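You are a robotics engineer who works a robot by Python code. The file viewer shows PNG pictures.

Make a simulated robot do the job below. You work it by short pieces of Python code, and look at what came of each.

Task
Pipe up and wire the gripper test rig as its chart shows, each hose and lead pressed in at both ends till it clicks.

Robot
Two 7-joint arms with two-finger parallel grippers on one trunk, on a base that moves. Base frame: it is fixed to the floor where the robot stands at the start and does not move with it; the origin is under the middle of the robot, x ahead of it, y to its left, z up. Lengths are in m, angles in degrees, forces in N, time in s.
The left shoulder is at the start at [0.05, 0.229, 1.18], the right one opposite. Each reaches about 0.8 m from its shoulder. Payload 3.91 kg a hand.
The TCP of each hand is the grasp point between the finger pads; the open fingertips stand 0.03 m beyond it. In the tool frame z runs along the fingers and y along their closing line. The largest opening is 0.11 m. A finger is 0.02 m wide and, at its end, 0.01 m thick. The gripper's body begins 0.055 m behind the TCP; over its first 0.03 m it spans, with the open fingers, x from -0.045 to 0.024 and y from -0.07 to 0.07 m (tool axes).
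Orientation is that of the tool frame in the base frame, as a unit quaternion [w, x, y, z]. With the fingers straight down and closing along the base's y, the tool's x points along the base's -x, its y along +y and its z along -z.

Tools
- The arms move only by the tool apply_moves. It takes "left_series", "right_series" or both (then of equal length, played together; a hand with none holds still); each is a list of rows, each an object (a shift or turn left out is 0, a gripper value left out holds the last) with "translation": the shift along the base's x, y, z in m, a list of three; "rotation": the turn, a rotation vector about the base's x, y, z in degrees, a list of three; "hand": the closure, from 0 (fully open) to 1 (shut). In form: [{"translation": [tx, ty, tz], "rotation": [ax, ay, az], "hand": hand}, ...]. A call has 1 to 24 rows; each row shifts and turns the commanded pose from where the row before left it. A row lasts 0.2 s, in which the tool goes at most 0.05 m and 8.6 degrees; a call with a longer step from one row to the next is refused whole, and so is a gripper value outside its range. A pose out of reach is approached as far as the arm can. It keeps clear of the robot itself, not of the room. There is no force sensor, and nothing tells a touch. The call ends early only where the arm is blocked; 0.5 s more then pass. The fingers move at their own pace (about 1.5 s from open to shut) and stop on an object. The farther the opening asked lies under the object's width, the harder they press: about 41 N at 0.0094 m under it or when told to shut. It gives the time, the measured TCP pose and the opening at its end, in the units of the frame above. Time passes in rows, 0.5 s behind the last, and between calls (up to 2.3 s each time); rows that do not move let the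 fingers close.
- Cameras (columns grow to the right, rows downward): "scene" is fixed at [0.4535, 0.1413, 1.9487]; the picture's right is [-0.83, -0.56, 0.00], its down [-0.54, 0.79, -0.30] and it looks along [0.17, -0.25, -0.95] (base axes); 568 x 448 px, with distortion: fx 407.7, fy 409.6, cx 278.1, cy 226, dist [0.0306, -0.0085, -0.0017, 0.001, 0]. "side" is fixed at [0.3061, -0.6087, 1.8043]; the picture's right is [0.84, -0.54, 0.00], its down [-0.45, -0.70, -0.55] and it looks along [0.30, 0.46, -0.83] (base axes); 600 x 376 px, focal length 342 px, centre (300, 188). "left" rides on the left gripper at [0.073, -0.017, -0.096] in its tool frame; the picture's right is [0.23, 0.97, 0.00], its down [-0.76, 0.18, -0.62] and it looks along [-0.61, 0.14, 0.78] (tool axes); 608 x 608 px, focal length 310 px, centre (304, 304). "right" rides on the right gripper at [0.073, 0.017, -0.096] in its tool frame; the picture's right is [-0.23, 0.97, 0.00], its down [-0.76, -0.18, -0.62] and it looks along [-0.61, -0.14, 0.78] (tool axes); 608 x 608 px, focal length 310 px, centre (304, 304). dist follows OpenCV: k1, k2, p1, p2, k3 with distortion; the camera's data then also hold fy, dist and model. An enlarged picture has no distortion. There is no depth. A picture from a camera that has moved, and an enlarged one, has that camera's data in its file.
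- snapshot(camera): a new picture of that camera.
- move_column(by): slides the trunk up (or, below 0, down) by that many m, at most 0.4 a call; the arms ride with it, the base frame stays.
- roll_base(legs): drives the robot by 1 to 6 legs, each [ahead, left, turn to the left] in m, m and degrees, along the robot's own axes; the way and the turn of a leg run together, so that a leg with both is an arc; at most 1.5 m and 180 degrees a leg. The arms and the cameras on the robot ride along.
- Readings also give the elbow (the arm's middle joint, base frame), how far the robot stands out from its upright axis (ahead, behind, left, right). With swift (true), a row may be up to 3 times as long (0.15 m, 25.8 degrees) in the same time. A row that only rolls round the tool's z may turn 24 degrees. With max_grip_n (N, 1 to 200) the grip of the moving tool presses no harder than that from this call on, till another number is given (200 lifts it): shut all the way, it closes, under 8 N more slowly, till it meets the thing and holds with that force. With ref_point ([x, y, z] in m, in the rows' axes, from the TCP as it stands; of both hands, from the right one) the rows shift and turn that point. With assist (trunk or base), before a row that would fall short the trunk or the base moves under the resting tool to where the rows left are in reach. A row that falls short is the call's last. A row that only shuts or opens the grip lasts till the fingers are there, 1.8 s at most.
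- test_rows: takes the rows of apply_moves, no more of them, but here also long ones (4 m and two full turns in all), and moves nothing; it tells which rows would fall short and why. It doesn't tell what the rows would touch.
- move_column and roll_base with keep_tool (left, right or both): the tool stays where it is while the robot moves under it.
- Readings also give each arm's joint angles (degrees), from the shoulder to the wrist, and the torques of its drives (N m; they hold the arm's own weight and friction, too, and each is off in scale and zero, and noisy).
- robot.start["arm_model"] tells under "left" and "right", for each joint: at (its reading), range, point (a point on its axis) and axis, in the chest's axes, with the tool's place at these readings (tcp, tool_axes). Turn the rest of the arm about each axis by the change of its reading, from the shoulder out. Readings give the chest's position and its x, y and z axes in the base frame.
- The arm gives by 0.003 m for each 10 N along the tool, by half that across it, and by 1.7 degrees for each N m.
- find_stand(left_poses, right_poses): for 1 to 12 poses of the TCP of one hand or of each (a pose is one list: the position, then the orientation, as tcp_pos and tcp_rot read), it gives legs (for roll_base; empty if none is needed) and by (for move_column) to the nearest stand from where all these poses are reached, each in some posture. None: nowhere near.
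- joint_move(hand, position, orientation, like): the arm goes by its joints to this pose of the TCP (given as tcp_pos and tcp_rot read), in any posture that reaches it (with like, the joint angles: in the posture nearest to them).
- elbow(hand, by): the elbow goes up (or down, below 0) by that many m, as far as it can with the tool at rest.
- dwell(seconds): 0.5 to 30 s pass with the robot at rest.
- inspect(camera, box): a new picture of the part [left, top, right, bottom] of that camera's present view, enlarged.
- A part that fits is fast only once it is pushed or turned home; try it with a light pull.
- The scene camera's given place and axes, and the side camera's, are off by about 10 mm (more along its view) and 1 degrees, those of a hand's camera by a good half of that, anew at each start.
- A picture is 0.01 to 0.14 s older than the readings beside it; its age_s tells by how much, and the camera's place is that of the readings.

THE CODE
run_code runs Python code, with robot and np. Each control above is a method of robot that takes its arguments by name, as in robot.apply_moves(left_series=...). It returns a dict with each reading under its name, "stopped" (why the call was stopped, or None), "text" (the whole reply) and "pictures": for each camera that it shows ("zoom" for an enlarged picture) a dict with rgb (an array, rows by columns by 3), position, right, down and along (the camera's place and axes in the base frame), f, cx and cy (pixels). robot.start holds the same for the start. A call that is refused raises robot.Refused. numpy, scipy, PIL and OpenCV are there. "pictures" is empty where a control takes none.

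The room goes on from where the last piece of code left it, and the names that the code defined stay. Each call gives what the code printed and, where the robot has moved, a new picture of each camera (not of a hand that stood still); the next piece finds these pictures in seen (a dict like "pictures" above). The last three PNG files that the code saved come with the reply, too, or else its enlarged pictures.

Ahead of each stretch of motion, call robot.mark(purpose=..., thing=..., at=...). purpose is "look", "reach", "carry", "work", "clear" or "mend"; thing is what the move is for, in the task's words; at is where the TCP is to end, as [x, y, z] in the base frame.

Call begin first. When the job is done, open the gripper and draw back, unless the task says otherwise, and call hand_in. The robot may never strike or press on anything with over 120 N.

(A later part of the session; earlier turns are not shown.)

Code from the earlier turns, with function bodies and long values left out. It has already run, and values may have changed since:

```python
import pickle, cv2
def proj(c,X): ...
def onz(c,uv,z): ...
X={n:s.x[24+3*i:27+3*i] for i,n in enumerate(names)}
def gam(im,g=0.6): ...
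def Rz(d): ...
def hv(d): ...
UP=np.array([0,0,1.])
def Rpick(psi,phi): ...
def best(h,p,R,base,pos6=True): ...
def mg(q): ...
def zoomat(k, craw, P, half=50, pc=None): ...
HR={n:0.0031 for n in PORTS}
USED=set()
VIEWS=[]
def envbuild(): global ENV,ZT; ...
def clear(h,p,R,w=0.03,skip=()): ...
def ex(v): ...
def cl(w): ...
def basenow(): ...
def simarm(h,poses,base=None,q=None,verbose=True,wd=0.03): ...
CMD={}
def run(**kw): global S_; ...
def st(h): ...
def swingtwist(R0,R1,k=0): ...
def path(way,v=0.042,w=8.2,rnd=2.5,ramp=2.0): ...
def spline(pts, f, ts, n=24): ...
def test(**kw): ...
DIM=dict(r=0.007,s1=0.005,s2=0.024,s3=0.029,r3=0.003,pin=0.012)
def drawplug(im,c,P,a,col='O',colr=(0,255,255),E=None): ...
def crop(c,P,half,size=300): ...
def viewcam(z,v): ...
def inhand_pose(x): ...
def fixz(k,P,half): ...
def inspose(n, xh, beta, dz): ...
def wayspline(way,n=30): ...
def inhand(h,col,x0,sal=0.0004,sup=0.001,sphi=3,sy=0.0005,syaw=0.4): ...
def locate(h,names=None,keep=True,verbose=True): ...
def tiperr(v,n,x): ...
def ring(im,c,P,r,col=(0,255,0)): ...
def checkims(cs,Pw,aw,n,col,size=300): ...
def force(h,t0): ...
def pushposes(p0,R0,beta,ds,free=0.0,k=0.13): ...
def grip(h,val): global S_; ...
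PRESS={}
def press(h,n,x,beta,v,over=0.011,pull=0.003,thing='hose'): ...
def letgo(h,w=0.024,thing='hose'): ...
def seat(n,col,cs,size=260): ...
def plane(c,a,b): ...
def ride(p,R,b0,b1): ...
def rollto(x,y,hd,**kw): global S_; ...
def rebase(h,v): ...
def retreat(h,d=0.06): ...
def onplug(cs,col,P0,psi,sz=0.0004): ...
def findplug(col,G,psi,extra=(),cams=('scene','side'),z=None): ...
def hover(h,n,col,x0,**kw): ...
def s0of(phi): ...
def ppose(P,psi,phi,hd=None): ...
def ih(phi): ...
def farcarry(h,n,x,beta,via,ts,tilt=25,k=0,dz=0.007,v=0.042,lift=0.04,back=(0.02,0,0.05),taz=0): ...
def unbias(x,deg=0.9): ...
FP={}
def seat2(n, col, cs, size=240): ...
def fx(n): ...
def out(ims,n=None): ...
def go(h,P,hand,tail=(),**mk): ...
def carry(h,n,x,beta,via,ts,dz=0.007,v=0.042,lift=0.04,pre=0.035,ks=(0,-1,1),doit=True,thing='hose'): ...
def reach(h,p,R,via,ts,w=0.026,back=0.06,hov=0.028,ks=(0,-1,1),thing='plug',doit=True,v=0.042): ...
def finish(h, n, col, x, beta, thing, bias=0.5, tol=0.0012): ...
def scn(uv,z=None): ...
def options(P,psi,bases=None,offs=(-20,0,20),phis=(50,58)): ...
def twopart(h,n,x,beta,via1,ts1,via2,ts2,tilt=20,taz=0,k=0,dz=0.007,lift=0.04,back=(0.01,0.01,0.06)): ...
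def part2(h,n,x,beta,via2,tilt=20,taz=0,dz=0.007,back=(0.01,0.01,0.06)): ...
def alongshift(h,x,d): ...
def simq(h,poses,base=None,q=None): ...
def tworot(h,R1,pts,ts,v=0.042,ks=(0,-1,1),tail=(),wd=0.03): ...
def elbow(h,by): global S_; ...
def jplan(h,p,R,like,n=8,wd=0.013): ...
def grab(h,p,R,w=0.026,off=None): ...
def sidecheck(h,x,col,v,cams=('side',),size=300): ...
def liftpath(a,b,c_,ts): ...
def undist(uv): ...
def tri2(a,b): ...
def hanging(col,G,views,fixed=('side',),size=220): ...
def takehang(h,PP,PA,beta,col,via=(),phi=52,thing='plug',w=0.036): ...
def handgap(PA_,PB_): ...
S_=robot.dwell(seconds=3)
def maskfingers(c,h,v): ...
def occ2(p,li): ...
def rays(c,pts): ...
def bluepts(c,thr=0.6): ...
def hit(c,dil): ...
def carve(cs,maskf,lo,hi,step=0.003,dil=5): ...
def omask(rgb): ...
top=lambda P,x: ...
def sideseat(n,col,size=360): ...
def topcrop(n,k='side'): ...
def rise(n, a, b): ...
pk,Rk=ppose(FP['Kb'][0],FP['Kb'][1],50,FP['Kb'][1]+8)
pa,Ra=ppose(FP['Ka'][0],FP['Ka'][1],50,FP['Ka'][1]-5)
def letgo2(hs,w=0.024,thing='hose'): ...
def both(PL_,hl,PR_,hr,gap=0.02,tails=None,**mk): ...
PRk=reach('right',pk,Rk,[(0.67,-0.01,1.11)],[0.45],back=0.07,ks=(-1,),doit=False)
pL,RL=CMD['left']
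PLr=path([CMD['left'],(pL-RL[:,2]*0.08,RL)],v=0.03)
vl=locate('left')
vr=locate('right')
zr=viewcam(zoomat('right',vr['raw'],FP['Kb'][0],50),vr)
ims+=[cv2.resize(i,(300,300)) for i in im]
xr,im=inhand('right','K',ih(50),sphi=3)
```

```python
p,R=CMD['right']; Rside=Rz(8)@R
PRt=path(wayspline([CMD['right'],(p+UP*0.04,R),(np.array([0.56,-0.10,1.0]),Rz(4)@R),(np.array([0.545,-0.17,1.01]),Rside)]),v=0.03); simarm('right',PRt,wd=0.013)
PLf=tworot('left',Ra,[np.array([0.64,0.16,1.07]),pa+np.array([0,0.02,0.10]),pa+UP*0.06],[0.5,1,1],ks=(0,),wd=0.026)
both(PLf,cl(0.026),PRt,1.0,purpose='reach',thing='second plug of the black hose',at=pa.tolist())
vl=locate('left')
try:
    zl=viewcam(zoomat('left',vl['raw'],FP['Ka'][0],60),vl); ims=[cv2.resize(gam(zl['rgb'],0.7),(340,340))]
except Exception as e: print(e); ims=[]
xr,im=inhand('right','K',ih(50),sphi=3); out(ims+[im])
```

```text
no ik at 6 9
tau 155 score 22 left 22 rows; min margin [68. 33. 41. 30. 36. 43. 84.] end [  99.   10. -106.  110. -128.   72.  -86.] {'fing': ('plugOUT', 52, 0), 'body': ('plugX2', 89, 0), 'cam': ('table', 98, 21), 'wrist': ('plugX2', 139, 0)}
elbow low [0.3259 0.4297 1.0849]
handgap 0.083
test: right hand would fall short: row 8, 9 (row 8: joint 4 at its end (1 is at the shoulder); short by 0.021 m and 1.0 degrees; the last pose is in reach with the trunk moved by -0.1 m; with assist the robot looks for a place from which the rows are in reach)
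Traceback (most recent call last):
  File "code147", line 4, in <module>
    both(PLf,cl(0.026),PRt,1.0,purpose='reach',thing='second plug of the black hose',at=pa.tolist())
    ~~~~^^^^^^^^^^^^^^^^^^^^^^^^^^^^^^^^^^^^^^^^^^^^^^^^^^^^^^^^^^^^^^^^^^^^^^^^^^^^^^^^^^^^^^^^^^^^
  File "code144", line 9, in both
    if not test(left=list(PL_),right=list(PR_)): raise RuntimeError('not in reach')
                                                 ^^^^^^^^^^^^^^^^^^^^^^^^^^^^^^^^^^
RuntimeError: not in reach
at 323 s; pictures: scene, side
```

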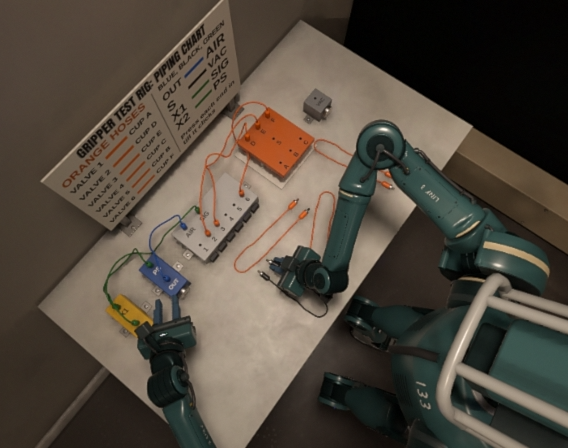

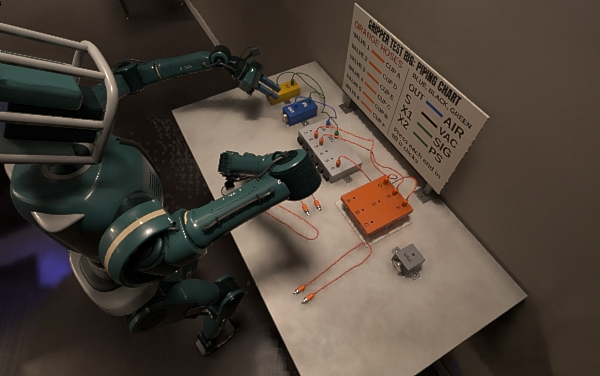

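```python
p,R=CMD['right']
for pos,ps,ph in (((0.57,-0.14,1.0),10,75),((0.56,-0.15,1.0),20,80),((0.58,-0.13,1.0),20,70),((0.56,-0.13,1.02),20,80)):
    Rs=Rpick(ps,ph); f=swingtwist(R,Rs); pos=np.array(pos)
    PRt=path(spline([p,p+UP*0.04,(p+UP*0.04+pos)/2+UP*0.01,pos],f,[0,0.1,0.55,1]),v=0.03); simarm('right',PRt,wd=0.013); print(handgap(PLf+[(pa,Ra)],PRt))
```

```text
right 8 rows; min margin [60. 48. 22. 17. 28. 39. 64.] end [ 108.   55. -109.  125.  -98.   76. -108.] {'fing': ('table', 7, 0), 'body': ('table', 64, 0), 'cam': ('table', 45, 0), 'wrist': ('table', 87, 0)}
0.047
right 8 rows; min margin [58. 48. 22. 17. 29. 38. 50.] end [ 108.   58. -108.  124.  -92.   77. -122.] {'fing': ('table', 8, 0), 'body': ('table', 64, 0), 'cam': ('table', 45, 0), 'wrist': ('table', 88, 0)}
0.054
right 7 rows; min margin [61. 48. 22. 16. 29. 41. 56.] end [ 105.   57. -107.  126. -103.   72. -116.] {'fing': ('table', 8, 0), 'body': ('table', 65, 0), 'cam': ('table', 45, 0), 'wrist': ('table', 88, 0)}
0.04
right 8 rows; min margin [57. 48. 22. 17. 29. 37. 52.] end [ 111.   54. -108.  123.  -89.   78. -120.] {'fing': ('table', 8, 0), 'body': ('table', 64, 0), 'cam': ('table', 45, 0), 'wrist': ('table', 88, 0)}
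0.04
at 323 s; pictures: none, as the robot has not moved
```

```python
Rs=Rpick(3,74); f=swingtwist(R,Rs); pos=np.array([0.572,-0.155,1.0])
PRt=path(spline([p,p+UP*0.04,(p+UP*0.04+pos)/2+UP*0.01,pos],f,[0,0.1,0.55,1]),v=0.024); simarm('right',PRt,wd=0.013); print(handgap(PLf+[(pa,Ra)],PRt))
both(PLf,cl(0.026),PRt,1.0,purpose='reach',thing='second plug of the black hose',at=pa.tolist())
vl=locate('left')
xr,im=inhand('right','K',ih(50),sphi=3); out([im])
```

```text
right 10 rows; min margin [61. 48. 22. 16. 28. 37. 70.] end [ 107.   58. -108.  126. -100.   78. -102.] {'fing': ('table', 6, 0), 'body': ('table', 63, 0), 'cam': ('table', 43, 0), 'wrist': ('table', 86, 0)}
0.061
handgap 0.061
test: every row is in reach
t 327.4 left [0.5775, 0.0141, 0.9902] lag [1.2 1.2 1.4] [ 0.13  0.08 -0.03] w 0.0264 q [92.0, 10.9, -99.8, 108.9, -131.8, 77.2, -90.4] elb [0.4165, 0.3172, 1.1885] cz 1.1774
t 327.4 right [0.5727, -0.1547, 0.9992] lag [ 0.7  0.3 -0.8] [0.01 0.02 0.24] w 0.012 q [120.5, 54.0, -124.5, 126.0, -97.2, 69.1, -100.4] elb [0.4375, -0.435, 1.2671] cz 1.1774
left sees 1 5 | cost 0.9 sd [0.54 0.57 0.38] true-cmd [-0.42  0.71  0.15] [0.12 0.02 0.21]
inhand phi 47.7 yaw -0.0  tip shift mm along 0.10 up -0.01 y 0.23 [16] 0.95
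at 327 s; pictures: scene, right, left, side, a.png
```

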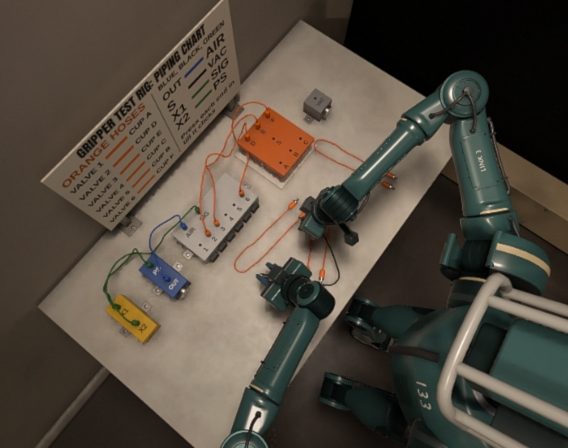

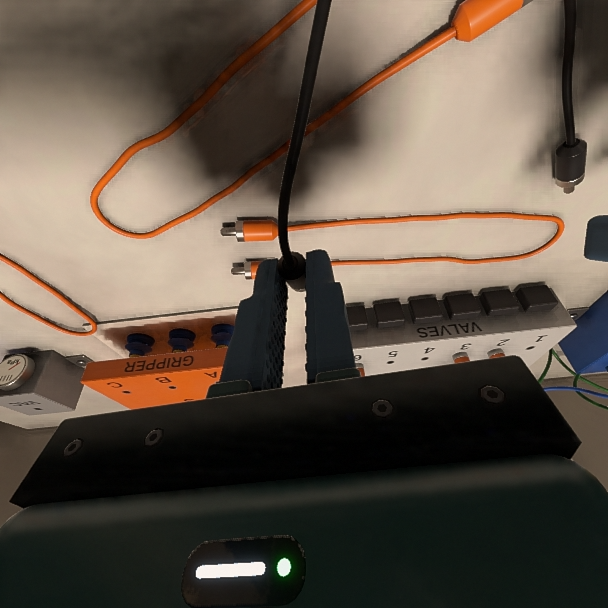

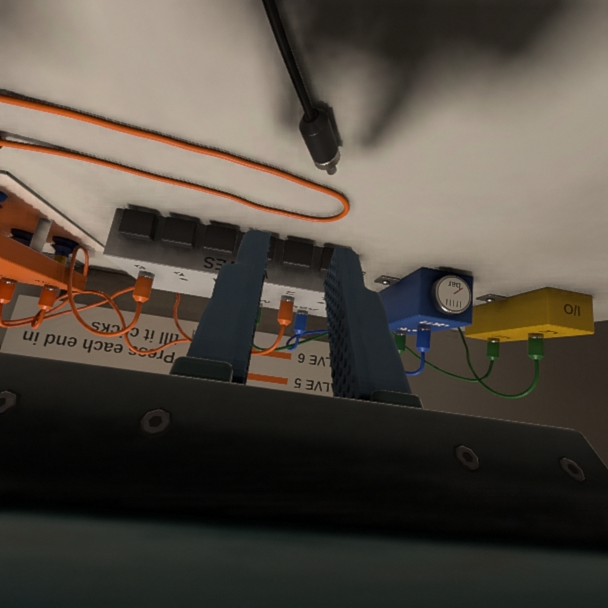

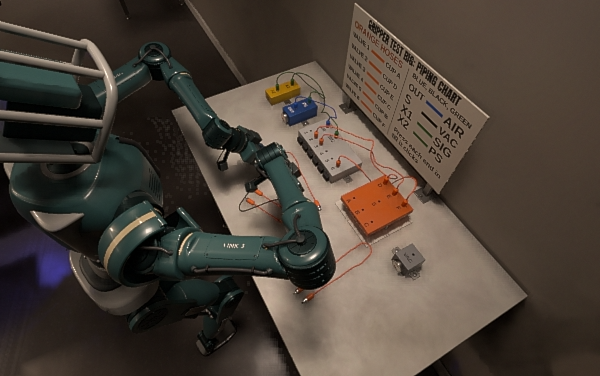

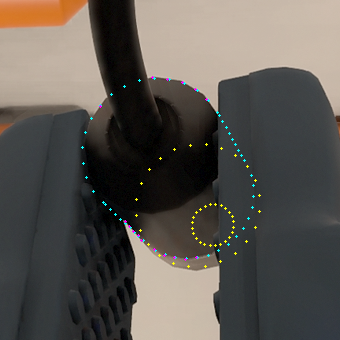

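```python
vr=locate('right')
cl_=viewcam(vl['raw'],vl); cr_=viewcam(vr['raw'],vr)
G=onz(cl_,(327,160),ZT+0.007); G2=onz(cl_,(313,118),ZT+0.007); ps=np.degrees(np.arctan2(*(G-G2)[1::-1])); print(G,G2,ps, onz(cr_,(568,182),ZT+0.007))
zl=viewcam(zoomat('left',vl['raw'],G-hv(ps)*0.012,50),vl); zr=viewcam(zoomat('right',vr['raw'],G-hv(ps)*0.012,50),vr)
P_,psi_,im=findplug('K',G,ps,extra=[zl,zr],cams=())
out([drawplug(gam(k['rgb'],0.6).copy(),k,P_,hv(psi_),'K') for k in [crop(c,P_-hv(psi_)*0.01,0.025,450) for c in (zl,zr)]])
```

```text
right sees 1 4 5 B C VAC | cost 0.3 sd [0.24 0.44 0.14] true-cmd [-0.09  1.15 -0.58] [0.03 0.02 0.12]
[0.608  0.0191 0.9052] [0.5827 0.0086 0.9052] 22.51897892904977 [0.6086 0.0192 0.9052]
K [0.6065 0.0192 0.9052] heading 24.9 [38, 37] 1.82
at 327 s; pictures: a.png
```

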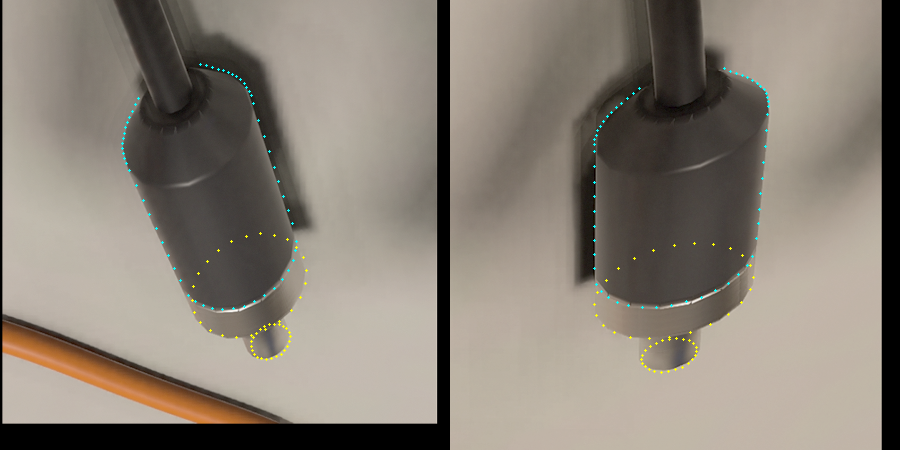

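```python
pa,Ra=ppose(P_,psi_,50,9); print(mg(best('left',pa,Ra,basenow())),handgap([(pa,Ra)],[CMD['right']]),clear('left',pa,Ra,0.03))
rebase('left',vl)
P=path(wayspline([CMD['left'],(pa+UP*0.028,Ra),(pa+UP*0.012,Ra),(pa,Ra)]),v=0.018,w=5); simarm('left',P)
if handgap(P,[CMD['right']])>0.02:
    go('left',P,cl(0.03),purpose='reach',thing='second plug of the black hose',at=pa.tolist()); grip('left',1); st('left')
    xl,im=inhand('left','K',ih(50),sphi=3); out([im])
```

```text
26 0.057 {'fing': ('table', 1), 'body': ('table', 57), 'cam': ('table', 38), 'wrist': ('table', 81)}
left 7 rows; min margin [76. 26. 37. 35. 30. 34. 84.] end [  91.    3. -110.  102. -134.   80.  -72.] {'fing': ('table', 1, 6), 'body': ('table', 57, 6), 'cam': ('table', 38, 6), 'wrist': ('table', 81, 6)}
test: every row is in reach
t 329.1 left [0.5786, 0.0095, 0.9306] lag [ 0.8 -0.2  2. ] [ 0.08  0.01 -0.18] w 0.0302 q [85.6, 3.9, -104.8, 101.4, -137.5, 83.1, -76.8] elb [0.422, 0.2773, 1.1484] cz 1.1774
t 329.9 left [0.5781, 0.0091, 0.9307] lag [ 0.3 -0.6  2.1] [ 0.02  0.01 -0.33] w 0.0123 q [85.6, 3.8, -104.8, 101.5, -137.5, 83.1, -76.7] elb [0.422, 0.2773, 1.1484] cz 1.1774
inhand phi 47.6 yaw -0.2  tip shift mm along -0.01 up -0.53 y -0.15 [12] 0.34
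at 330 s; pictures: scene, left, side, a.png
```

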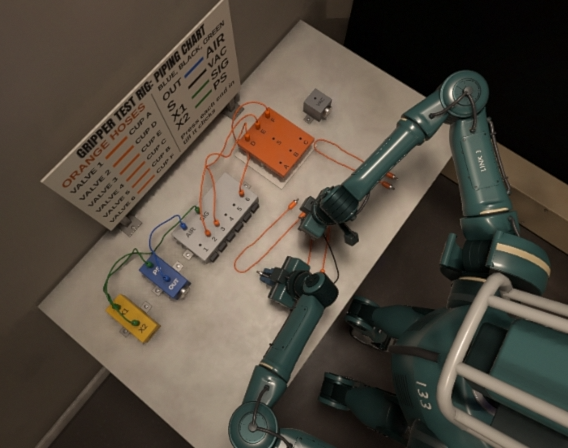

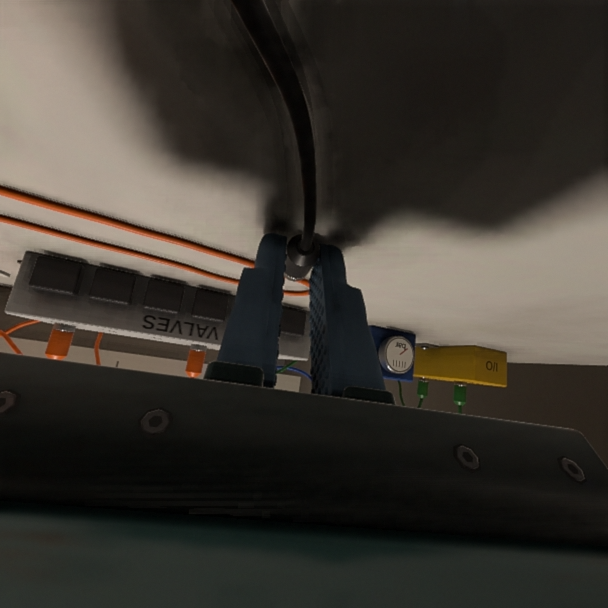

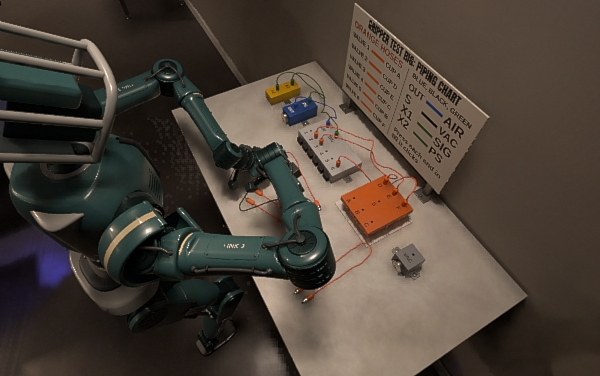

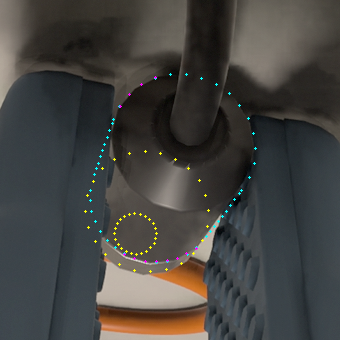

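```python
B0=basenow(); B1=(0.125,-0.20,-8,B0[3]); BL,BR=152,200
def tilted(n,x,beta,tilt,taz=0): return ex(np.radians(tilt)*hv(taz+90))@inspose(n,x,beta,0)[1]
TL=(np.array([0.73,-0.225,1.12]),tilted('S',xl,BL,22)); TR=(np.array([0.715,-0.525,1.12]),tilted('VAC',xr,BR,22))
TL0=ride(*TL,B1,B0); TR0=ride(*TR,B1,B0); print(TL0[0],TR0[0])
def sync(h,pts,ts,R1,k,n):
    f=swingtwist(CMD[h][1],R1,k); W=spline([CMD[h][0]]+list(pts),f,[0]+list(ts),n=48); return W,f.tau
pL,pR=CMD['left'][0],CMD['right'][0]
for kl in (0,-1,1):
    f=swingtwist(CMD['left'][1],TL0[1],kl); print('L',kl,round(f.tau),end='; ')
    f=swingtwist(CMD['right'][1],TR0[1],kl); print('R',kl,round(f.tau))
PLf=tworot('left',TL0[1],[pL+UP*0.05,np.array([0.63,0.08,1.07]),np.array([0.67,0.15,1.11]),TL0[0]],[0.03,0.3,0.65,1],wd=0.013)
PRt=tworot('right',TR0[1],[pR+[0.02,0,0.03],np.array([0.66,-0.16,1.08]),np.array([0.73,-0.15,1.11]),TR0[0]],[0.1,0.4,0.7,1],wd=0.013)
def tails(P,x,n): return np.array([p+R@(inhand_pose(x)[0]-inhand_pose(x)[1]*0.029) for p,R in P+[P[-1]]*(n-len(P))])
n=max(len(PLf),len(PRt)); print(np.round(np.linalg.norm(tails(PLf,xl,n)-tails(PRt,xr,n),axis=1),2), handgap(PLf,PRt)); test(left=PLf,right=PRt)
```

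```text
[0.6982 0.1609 1.12  ] [ 0.7862 -0.1263  1.12  ]
L 0 -173; R 0 149
L -1 -533; R -1 -211
L 1 187; R 1 509
tau -173 score 24 left 24 rows; min margin [69. 27. 42. 39. 29. 31. 97.] end [101.  25. -88.  77. -90.  71.  38.] {'fing': ('table', 11, 0), 'body': ('table', 67, 0), 'cam': ('table', 48, 0), 'wrist': ('table', 91, 0)}
elbow low [0.4254 0.2799 1.1613]
tau 149 score 21 right 21 rows; min margin [51. 63. 26. 18. 67. 39. 73.] end [ 110.   40. -104.   68.  -68.   68.    0.] {'fing': ('table', 75, 0), 'body': ('chart', 132, 20), 'cam': ('chart', 105, 20), 'wrist': ('chart', 153, 20)}
elbow low [ 0.4373 -0.4442  1.243 ]
[0.18 0.17 0.17 0.18 0.19 0.2  0.21 0.22 0.23 0.24 0.25 0.25 0.26 0.27 0.27 0.28 0.28 0.28 0.28 0.28 0.28 0.28 0.28 0.28] 0.054
test: every row is in reach
at 330 s; pictures: scene, side
```

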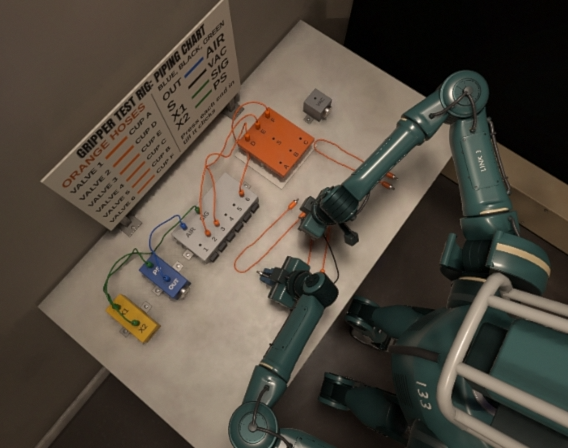

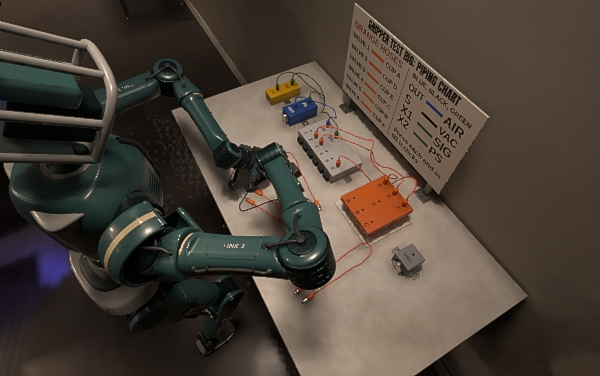

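```python
TL=(np.array([0.73,-0.225,1.14]),TL[1]); TR=(np.array([0.695,-0.525,1.14]),TR[1]); TL0=ride(*TL,B1,B0); TR0=ride(*TR,B1,B0)
PLf=tworot('left',TL0[1],[pL+UP*0.06,np.array([0.62,0.08,1.09]),np.array([0.665,0.15,1.13]),TL0[0]],[0.03,0.3,0.65,1],wd=0.013,ks=(0,))
PRt=tworot('right',TR0[1],[pR+[0.02,0,0.04],np.array([0.65,-0.165,1.10]),np.array([0.715,-0.155,1.13]),TR0[0]],[0.1,0.4,0.7,1],wd=0.013,ks=(0,))
both(PLf,1.0,PRt,1.0,purpose='carry',thing='black hose to S and VAC',at=TR0[0].tolist())
xl2,im1=inhand('left','K',xl,sphi=3); xr2,im2=inhand('right','K',xr,sphi=3); out([im1,im2])
```

```text
tau -173 score 24 left 24 rows; min margin [65. 27. 42. 38. 29. 32. 97.] end [105.  24. -89.  75. -87.  71.  37.] {'fing': ('table', 11, 0), 'body': ('table', 67, 0), 'cam': ('table', 48, 0), 'wrist': ('table', 91, 0)}
elbow low [0.4254 0.2798 1.1613]
tau 149 score 21 right 21 rows; min margin [53. 66. 29. 19. 67. 35. 72.] end [ 112.   43. -103.   73.  -69.   70.    3.] {'fing': ('table', 77, 0), 'body': ('chart', 150, 20), 'cam': ('chart', 123, 20), 'wrist': ('chart', 172, 20)}
elbow low [ 0.4325 -0.4487  1.2443]
handgap 0.053
test: every row is in reach
t 335.2 left [0.6989, 0.1595, 1.14] lag [ 0.7 -1.4  0. ] [ 0.15 -0.09 -0.04] w 0.0123 q [84.1, 17.2, -54.8, 75.0, -113.3, 91.4, 33.7] elb [0.3988, 0.3497, 1.1612] cz 1.1772
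t 335.2 right [0.7678, -0.1327, 1.1393] lag [ 0.4  0.4 -0.7] [-0.14 -0.12  0.03] w 0.012 q [119.5, 41.6, -115.4, 73.1, -61.3, 64.9, 0.8] elb [0.4727, -0.3753, 1.2913] cz 1.1772
inhand phi 47.6 yaw -1.3  tip shift mm along 0.06 up -0.03 y -0.59 [22] 1.06
inhand phi 47.9 yaw -0.0  tip shift mm along 0.08 up 0.01 y -0.05 [19] 0.59
at 335 s; pictures: scene, right, left, side, a.png
```

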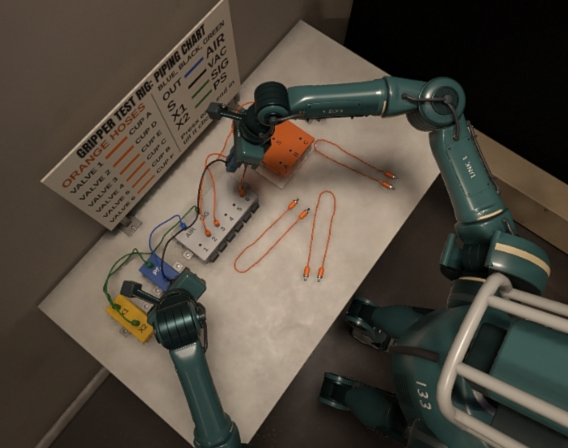

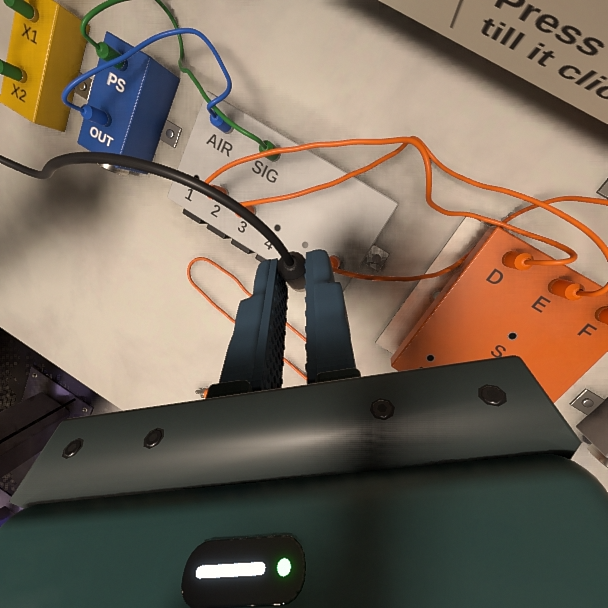

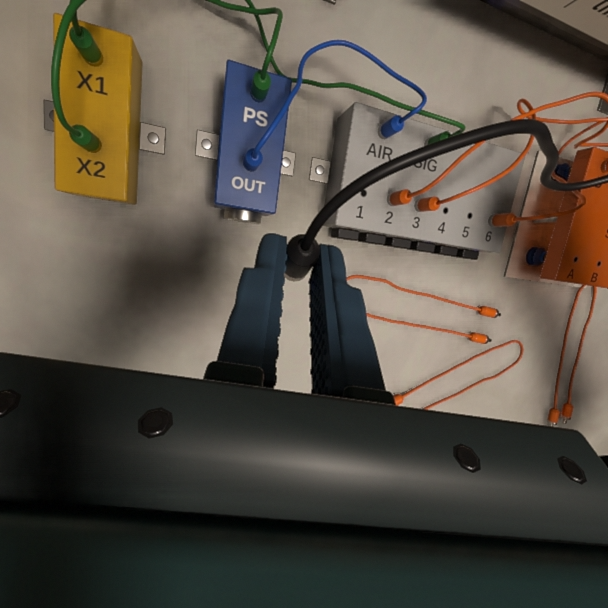

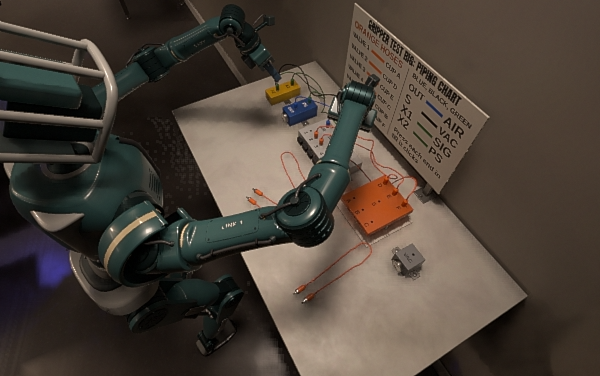

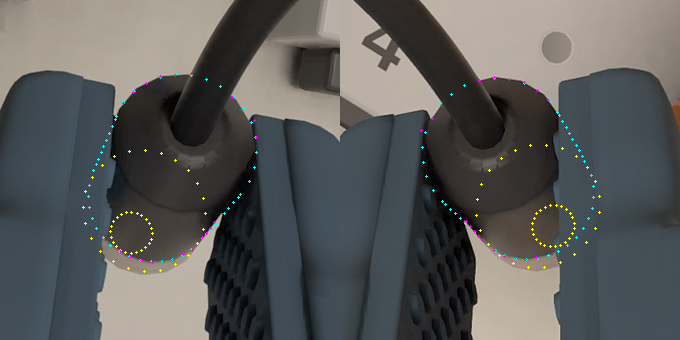

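```python
robot.mark(purpose='carry',thing='black hose to S and VAC',at=TR[0].tolist())
rollto(*B1[:3]); st('left'); st('right')
vl=locate('left'); vr=locate('right')
xl3,im1=inhand('left','K',xl,sphi=3); xr3,im2=inhand('right','K',xr,sphi=3)
out([im1,im2]+sidecheck('left',xl,'K',vl,size=340)+sidecheck('right',xr2,'K',vr,size=340))
```

```text
roll None [0.1267, -0.1916, -7.9]
t 337.7 left [0.7312, -0.2237, 1.1407] lag [0. 0. 0.] [0. 0. 0.] w 0.0123 q [84.2, 17.2, -54.7, 74.9, -113.3, 91.5, 33.7] elb [0.5143, 0.0587, 1.1595] cz 1.1787
t 337.7 right [0.6954, -0.5235, 1.1403] lag [0. 0. 0.] [0. 0. 0.] w 0.012 q [119.4, 41.5, -115.2, 72.8, -61.0, 65.2, 0.6] elb [0.3324, -0.6515, 1.2897] cz 1.1787
left sees 4 5 C S VAC | cost 2.3 sd [0.34 0.48 0.17] true-cmd [0.42 1.05 0.24] [0.04 0.01 0.02]
right sees A B C S | cost 1.2 sd [0.5  0.6  0.62] true-cmd [1.35 1.07 0.12] [ 0.09 -0.04 -0.  ]
inhand phi 47.3 yaw -0.6  tip shift mm along -0.01 up -0.09 y -0.22 [19] 0.44
inhand phi 48.0 yaw -0.1  tip shift mm along 0.10 up 0.04 y -0.03 [18] 0.5
side px per mm along [-3.1  5.1] tip px [134. 228.]
side px per mm along [-4.1  3.9] tip px [124. 214.]
at 338 s; pictures: scene, right, left, side, a.png
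```

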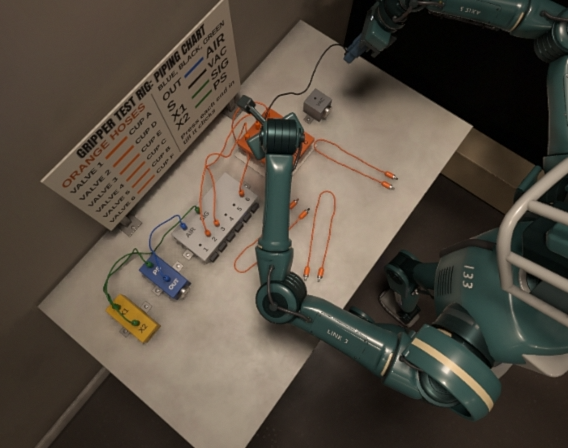

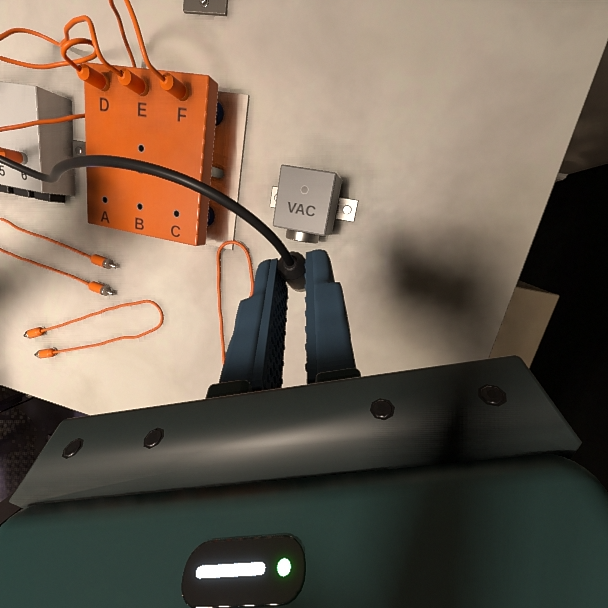

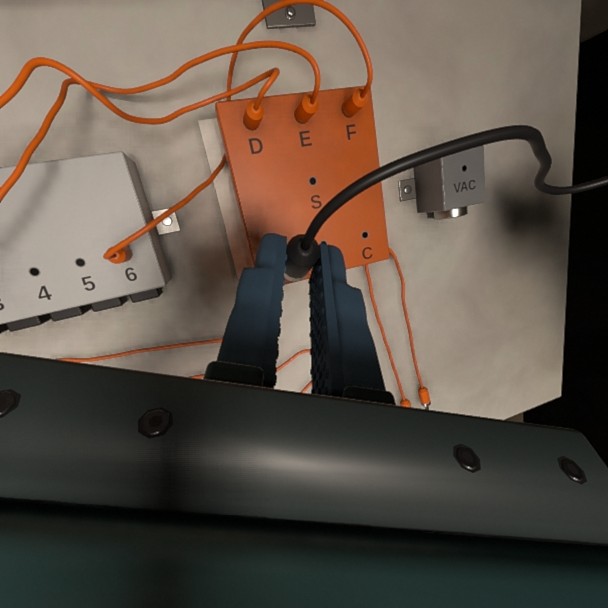

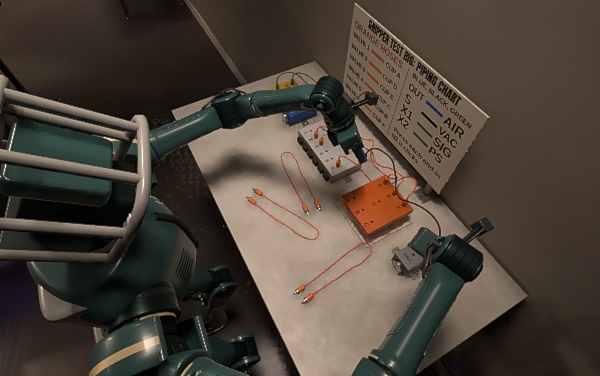

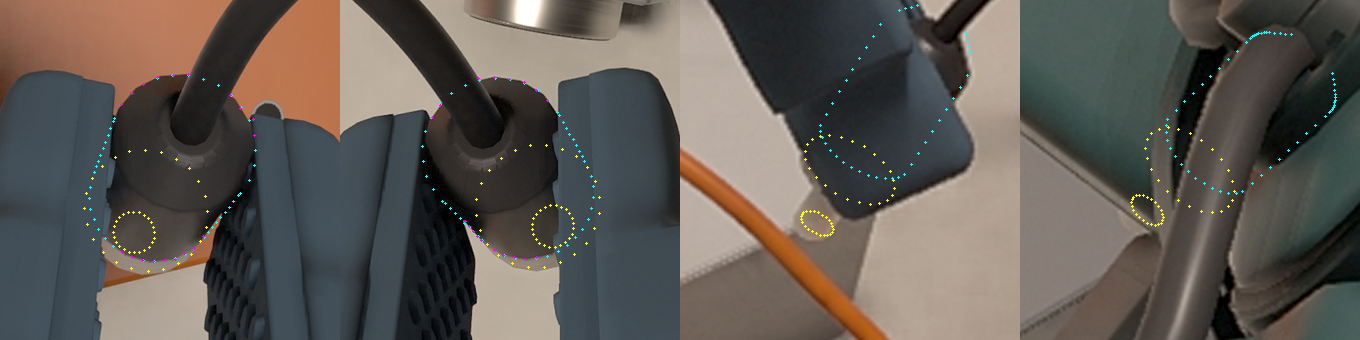

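```python
rebase('left',vl); rebase('right',vr)
xl=unbias(alongshift('left',(xl+xl3)/2,0.0013),0.5); xr=unbias((xr2+xr3)/2,0.5)
PLf=part2('left','S',xl,BL,[(0.785,-0.275,1.10)],tilt=22,dz=0.008,back=(0.012,0.0,0.05))
PRt=part2('right','VAC',xr,BR,[(0.775,-0.49,1.095)],tilt=22,dz=0.008,back=(0.015,0.0,0.05))
both(PLf,1.0,PRt,1.0,purpose='carry',thing='black hose to S and VAC',at=PRt[-1][0].tolist())
vl=locate('left'); vr=locate('right')
el,Pl,al=tiperr(vl,'S',xl); er,Pr,ar=tiperr(vr,'VAC',xr)
z=lambda h,v,n:[viewcam(c,v) for c in [zoomat(h,v['raw'],X[n]+UP*0.012,50)] if c is not None]
ims=checkims([fixz('side',X['S'],50)]+z('right',vr,'S')+z('left',vl,'S'),Pl,al,'S','K',size=360)+checkims([fixz('side',X['VAC'],50)]+z('left',vl,'VAC')+z('right',vr,'VAC'),Pr,ar,'VAC','K',size=360)
out(ims,3)
```

```text
left 8 rows; min margin [ 81.  32.  64.  56.  29.  26. 121.] end [  80.   17.  -83.   78. -135.   57.   51.] {'fing': ('plate', 25, 7), 'body': ('plate', 59, 7), 'cam': ('chart', 115, 3), 'wrist': ('plate', 92, 7)}
right 8 rows; min margin [ 53.  53.  34.  54.  62.  49. 148.] end [  96.   44. -109.   85. -102.   29.   24.] {'fing': ('vac', 23, 7), 'body': ('vac', 76, 7), 'cam': ('vac', 157, 7), 'wrist': ('vac', 121, 7)}
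handgap 0.114
test: every row is in reach
t 339.8 left [0.7634, -0.2908, 1.0103] lag [ 0.1 -1.2 -0.5] [-0.08 -0.02  0.05] w 0.0123 q [71.0, 14.0, -68.6, 77.9, -142.3, 63.7, 42.4] elb [0.5007, 0.0364, 1.0866] cz 1.1788
t 339.8 right [0.7376, -0.4823, 1.0003] lag [-2.3 -0.8  0.8] [0.1  0.24 0.27] w 0.012 q [105.6, 41.5, -123.7, 85.6, -95.9, 21.7, 25.7] elb [0.3525, -0.6536, 1.2358] cz 1.1788
left sees C VAC | cost 2.3 sd [0.28 0.39 0.48] true-cmd [-0.27  0.61  0.3 ] [0.05 0.07 0.03]
right sees B C S | cost 1.9 sd [0.41 0.46 0.49] true-cmd [-1.6   0.1   1.03] [0.11 0.22 0.09]
 tip-port mm [-0.32  0.65  8.26] lean deg [-0.07  0.05]
 tip-port mm [-1.77  0.21  8.97] lean deg [-0.22  0.11]
at 340 s; pictures: scene, right, left, side, a.png
```

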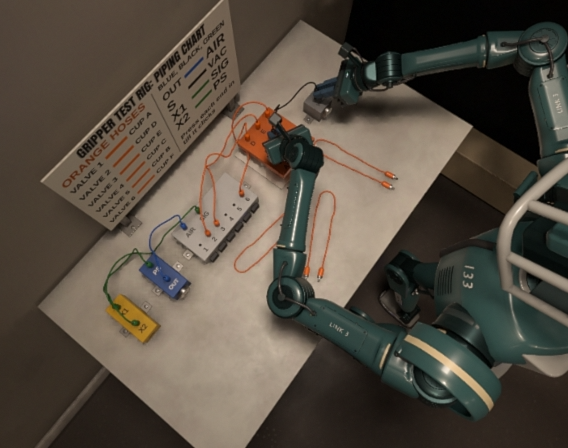

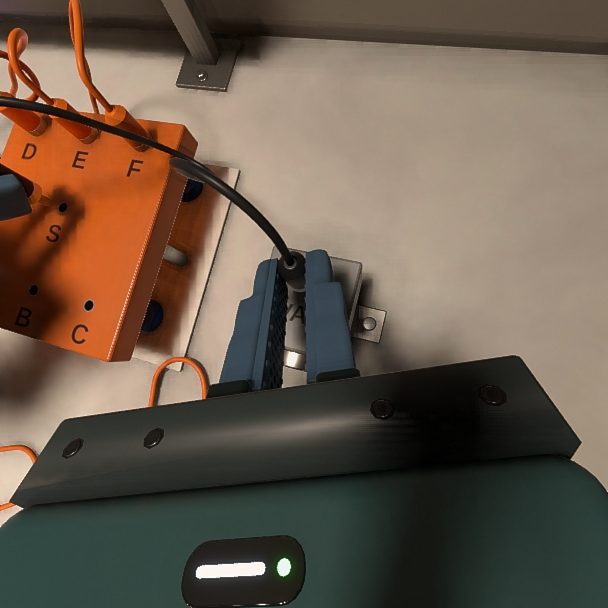

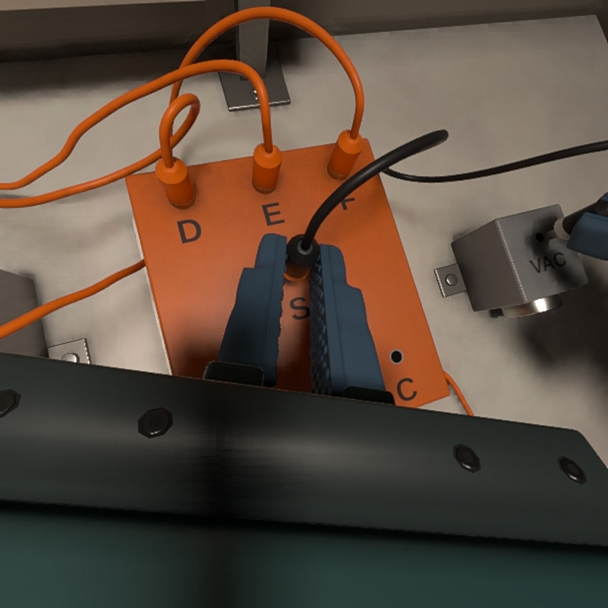

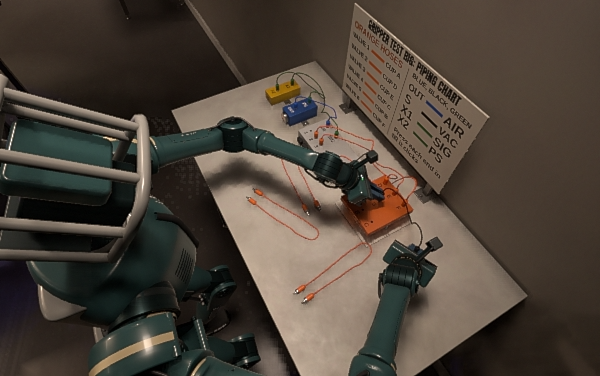

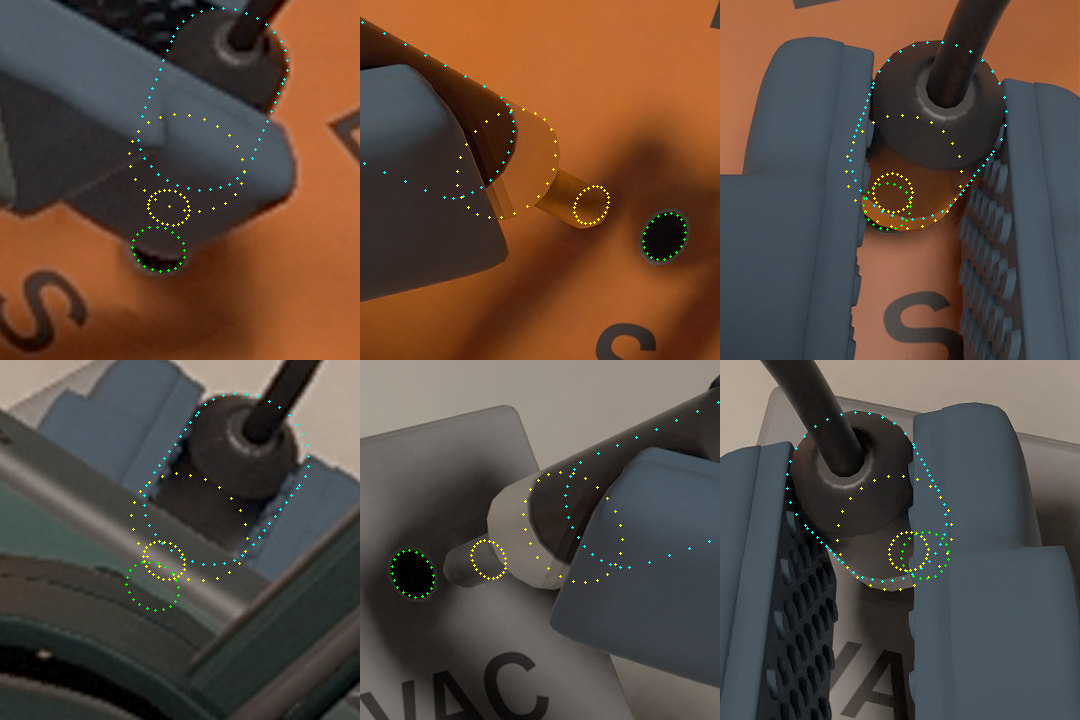

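```python
cs=[fixz('side',X['VAC']+UP*0.02,50),fixz('scene',X['VAC']+UP*0.02,47)]+z('left',vl,'VAC')+z('right',vr,'VAC')
def ov(cs,P,a,n,col,size=420,half=0.022,g=0.55):
    o=[]
    for c in cs:
        k=crop(c,P-a*0.006,half,size); im=drawplug(gam(k['rgb'],g).copy(),k,P,a,col); ring(im,k,X[n],HR[n]); o.append(im)
    return o
tp,tR=vr['tool']; x4=alongshift('right',xr,0.004); P,a=inhand_pose(x4); P4=tp+tR@P; print(P4-Pr)
for c in cs:
    k=crop(c,P4-ar*0.006,0.022,420); print(np.round([proj(k,P4+e*0.001)-proj(k,P4) for e in np.eye(3)],1).tolist())
out(ov(cs,P4,ar,'VAC','K'),2)
```

```text
[ 0.0009  0.001  -0.004 ]
[[7.1, -4.7], [-6.5, -7.6], [2.8, -3.7]]
[[-8.0, -4.6], [-5.2, 6.8], [0.8, -5.6]]
[[-3.6, -8.5], [-7.0, 2.4], [9.2, -3.5]]
[[1.8, -8.9], [-8.9, -1.4], [-1.6, -2.1]]
at 340 s; pictures: a.png
```

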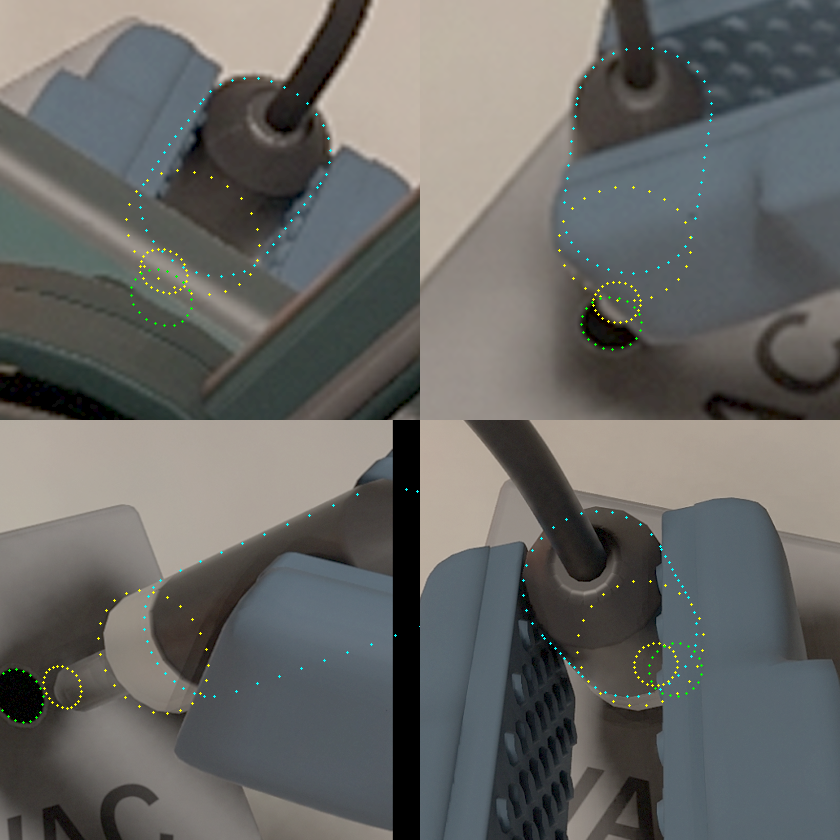

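```python
def press2(h,n,x,beta,v,cam='side',over=0.0135,pull=0.0027,thing='hose',corr_=(0,0,0)):
    e,Pw,aw=tiperr(v,n,x); e=e+np.array(corr_); p,R=CMD[h]; H=e[2]+DIM['pin']; p0=p-e*[1,1,0]-UP*H
    robot.mark(purpose='work',thing='%s into %s'%(thing,n),at=p0.tolist()); t0=np.array(S_[h+'_joint torques'])
    ds=[-H+0.0005]+list(np.arange(-H+0.003,over-0.001,0.0038))+[over,over]
    def loc():
        v1=locate(h,verbose=False); VIEWS[-1:]=[] if VIEWS[-1] is v1 else VIEWS[-1:]; return v1
    run(**{h:(pushposes(p0,R,beta,ds,k=0.11),1.0)}); v1=loc(); cA=topcrop(n,cam)
    print(n,'pressed F',force(h,t0),'give',np.round((v1['tool'][0]-CMD[h][0])*1e3,1),list(v1['ob']),end=''); e1,_,_=tiperr(v1,n,x)
    PRESS[h]=dict(p0=p0,R=R,beta=beta,n=n,t0=t0,e1=e1,v=v1,cA=cA,cB=cA)
    if e1[2]>-0.009: print('NOT HOME'); return False
    dz=e1[2]+DIM['pin']; dz=dz if len(v1['ob'])>=2 else min(dz,0)*0.5+max(dz,0)*0.2; p0=p0+UP*dz; PRESS[h]['p0']=p0
    run(**{h:(pushposes(p0,R,beta,(over*0.55,0.001,-pull*0.7,-pull),k=0.11),1.0)}); v2=loc(); cB=topcrop(n,cam); r=rise(n,cA,cB)
    print(n,'pulled  F',force(h,t0),'give',np.round((v2['tool'][0]-CMD[h][0])*1e3,1),'rise',r,end=''); e2,_,_=tiperr(v2,n,x); PRESS[h].update(v=v2,cB=cB)
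    ok=r[0]<0.55 and r[2]>0.8
    print('HOLDS' if ok else 'CAME LOOSE?'); return ok
def pressims(h,col): d=PRESS[h]; return [drawplug(gam(k['rgb'],0.7).copy(),k,X[d['n']],-UP,col) for k in(d['cA'],d['cB'])]
xr=alongshift('right',xr,0.0034)
okr=press2('right','VAC',xr,BR,vr,thing='black hose'); ims=pressims('right','K')
if okr:
    letgo('right',thing='black hose at VAC')
    okl=press2('left','S',xl,BL,locate('left'),thing='black hose'); ims+=pressims('left','K')
out(ims)
```

```text
tip-port mm [-1.02  1.04  5.57] lean deg [-0.22  0.11]
VAC pressed F [-2.  -0.7 17.6] give [-1.1  0.4 14.2] ['C', 'S'] tip-port mm [  0.85   0.2  -11.68] lean deg [ 0.24 -0.02]
VAC pulled  F [ 0.1  0.8 -3.5] give [-1.   0.3 -1.9] rise (0.24, array([2, 0]), 0.99) tip-port mm [  0.81   0.25 -11.78] lean deg [0.02 0.18]
HOLDS
left sees C | cost 1.1 sd [0.46 0.38 0.89] true-cmd [-0.47 -0.04 -0.54] [ 0.12  0.14 -0.02]
 tip-port mm [-0.58  0.05  7.39] lean deg [-0.14  0.12]
S pressed F [-1.8  3.5 23.2] give [-0.5 -0.2 12.5] ['C'] tip-port mm [  0.35  -0.51 -11.75] lean deg [ 0.41 -0.21]
S pulled  F [-0.3  0.3 -5.6] give [-0.4 -1.  -4.4] rise (0.19, array([3, 0]), 0.99) tip-port mm [  0.06  -1.   -12.75] lean deg [-0.06  0.1 ]
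HOLDS
at 347 s; pictures: scene, right, left, side, a.png
```

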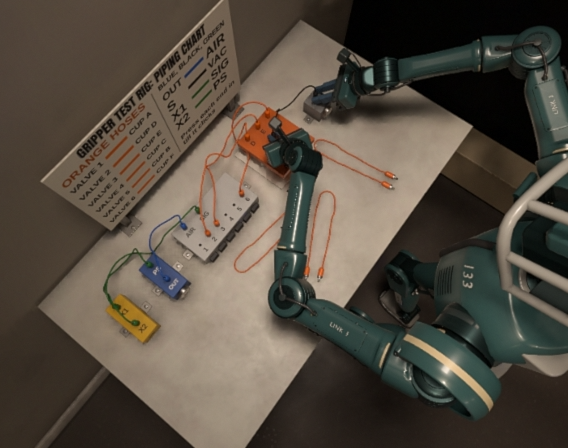

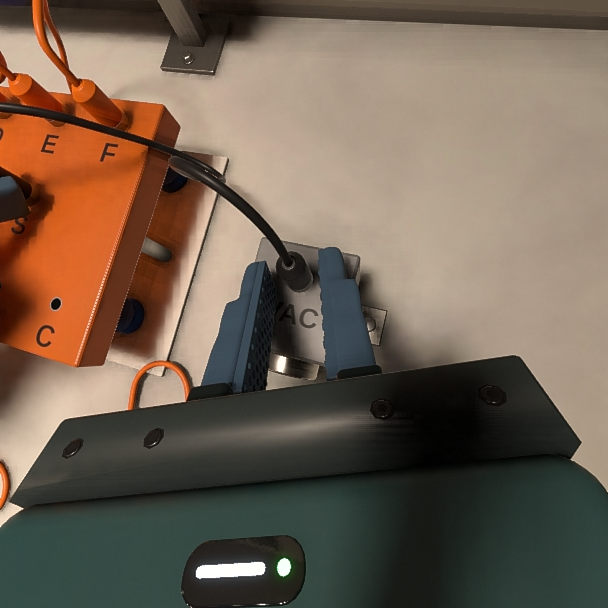

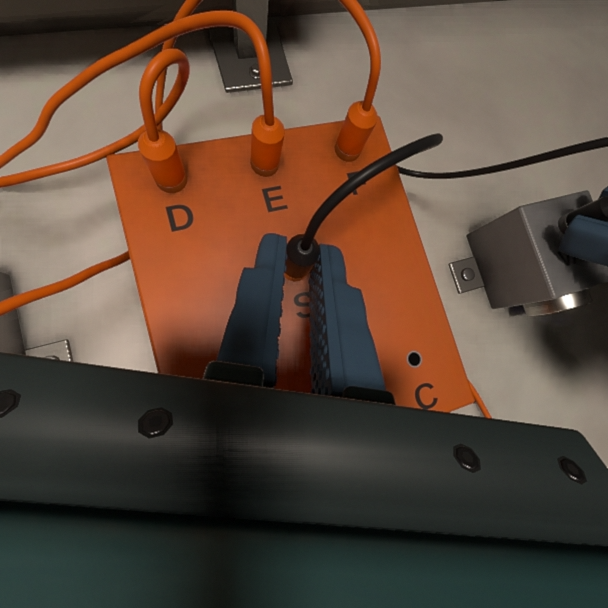

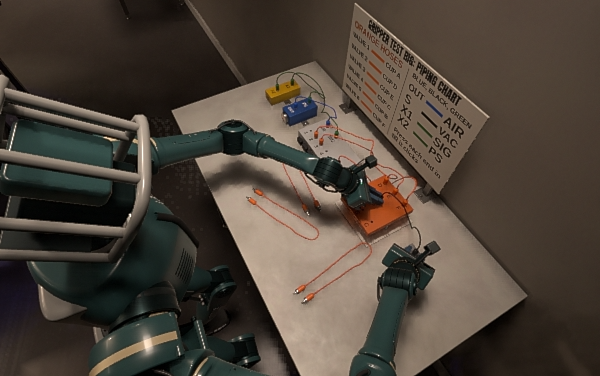

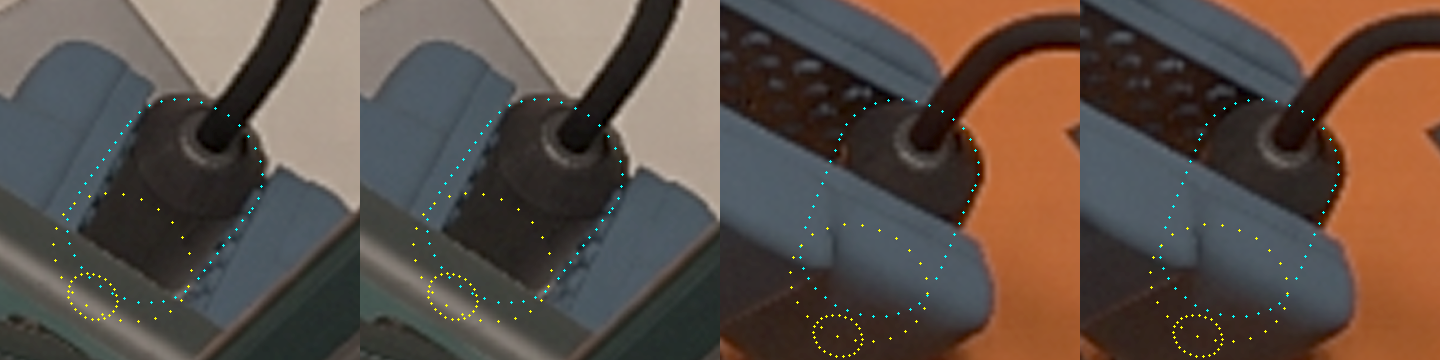

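```python
print(FP.keys())
guess={'3a':((320,277),(321,269)),'3b':((306,277),(307,269)),'4f':((296,201),(291,207)),'4n':((307,210),(302,216)),'6a':((393,177),(386,174)),'6b':((391,187),(384,184))}
ims=[]; OP={}
for k,(a,b) in guess.items():
    G=scn(a); G2=scn(b); ps=np.degrees(np.arctan2(*(G-G2)[1::-1])); cams=('scene','side') if k!='4f' else ('side',)
    P_,ps_,im=findplug('O',G,ps,cams=cams); OP[k]=(P_,ps_); ims+=im
out(ims,6)
```

```text
dict_keys(['O2a', 'O2b', 'O1a', 'O1b', 'Ka', 'Kb', 'G2a', 'G2b', 'Ba', 'Bb', 'Kb2', 'Ka2'])
O [ 0.4763 -0.0621  0.9051] heading 108.4 [39, 38] 0.32
O [ 0.5068 -0.0447  0.9054] heading 113.1 [33, 37] 0.63
O [ 0.6419 -0.2026  0.9052] heading -99.8 [36] 0.25
O [ 0.6027 -0.1958  0.9053] heading -99.9 [0, 36] 0.89
O [ 0.4564 -0.4142  0.9049] heading -175.3 [41, 39] 0.48
O [ 0.4489 -0.3835  0.9048] heading -175.8 [41, 39] 0.64
at 347 s; pictures: a.png
```

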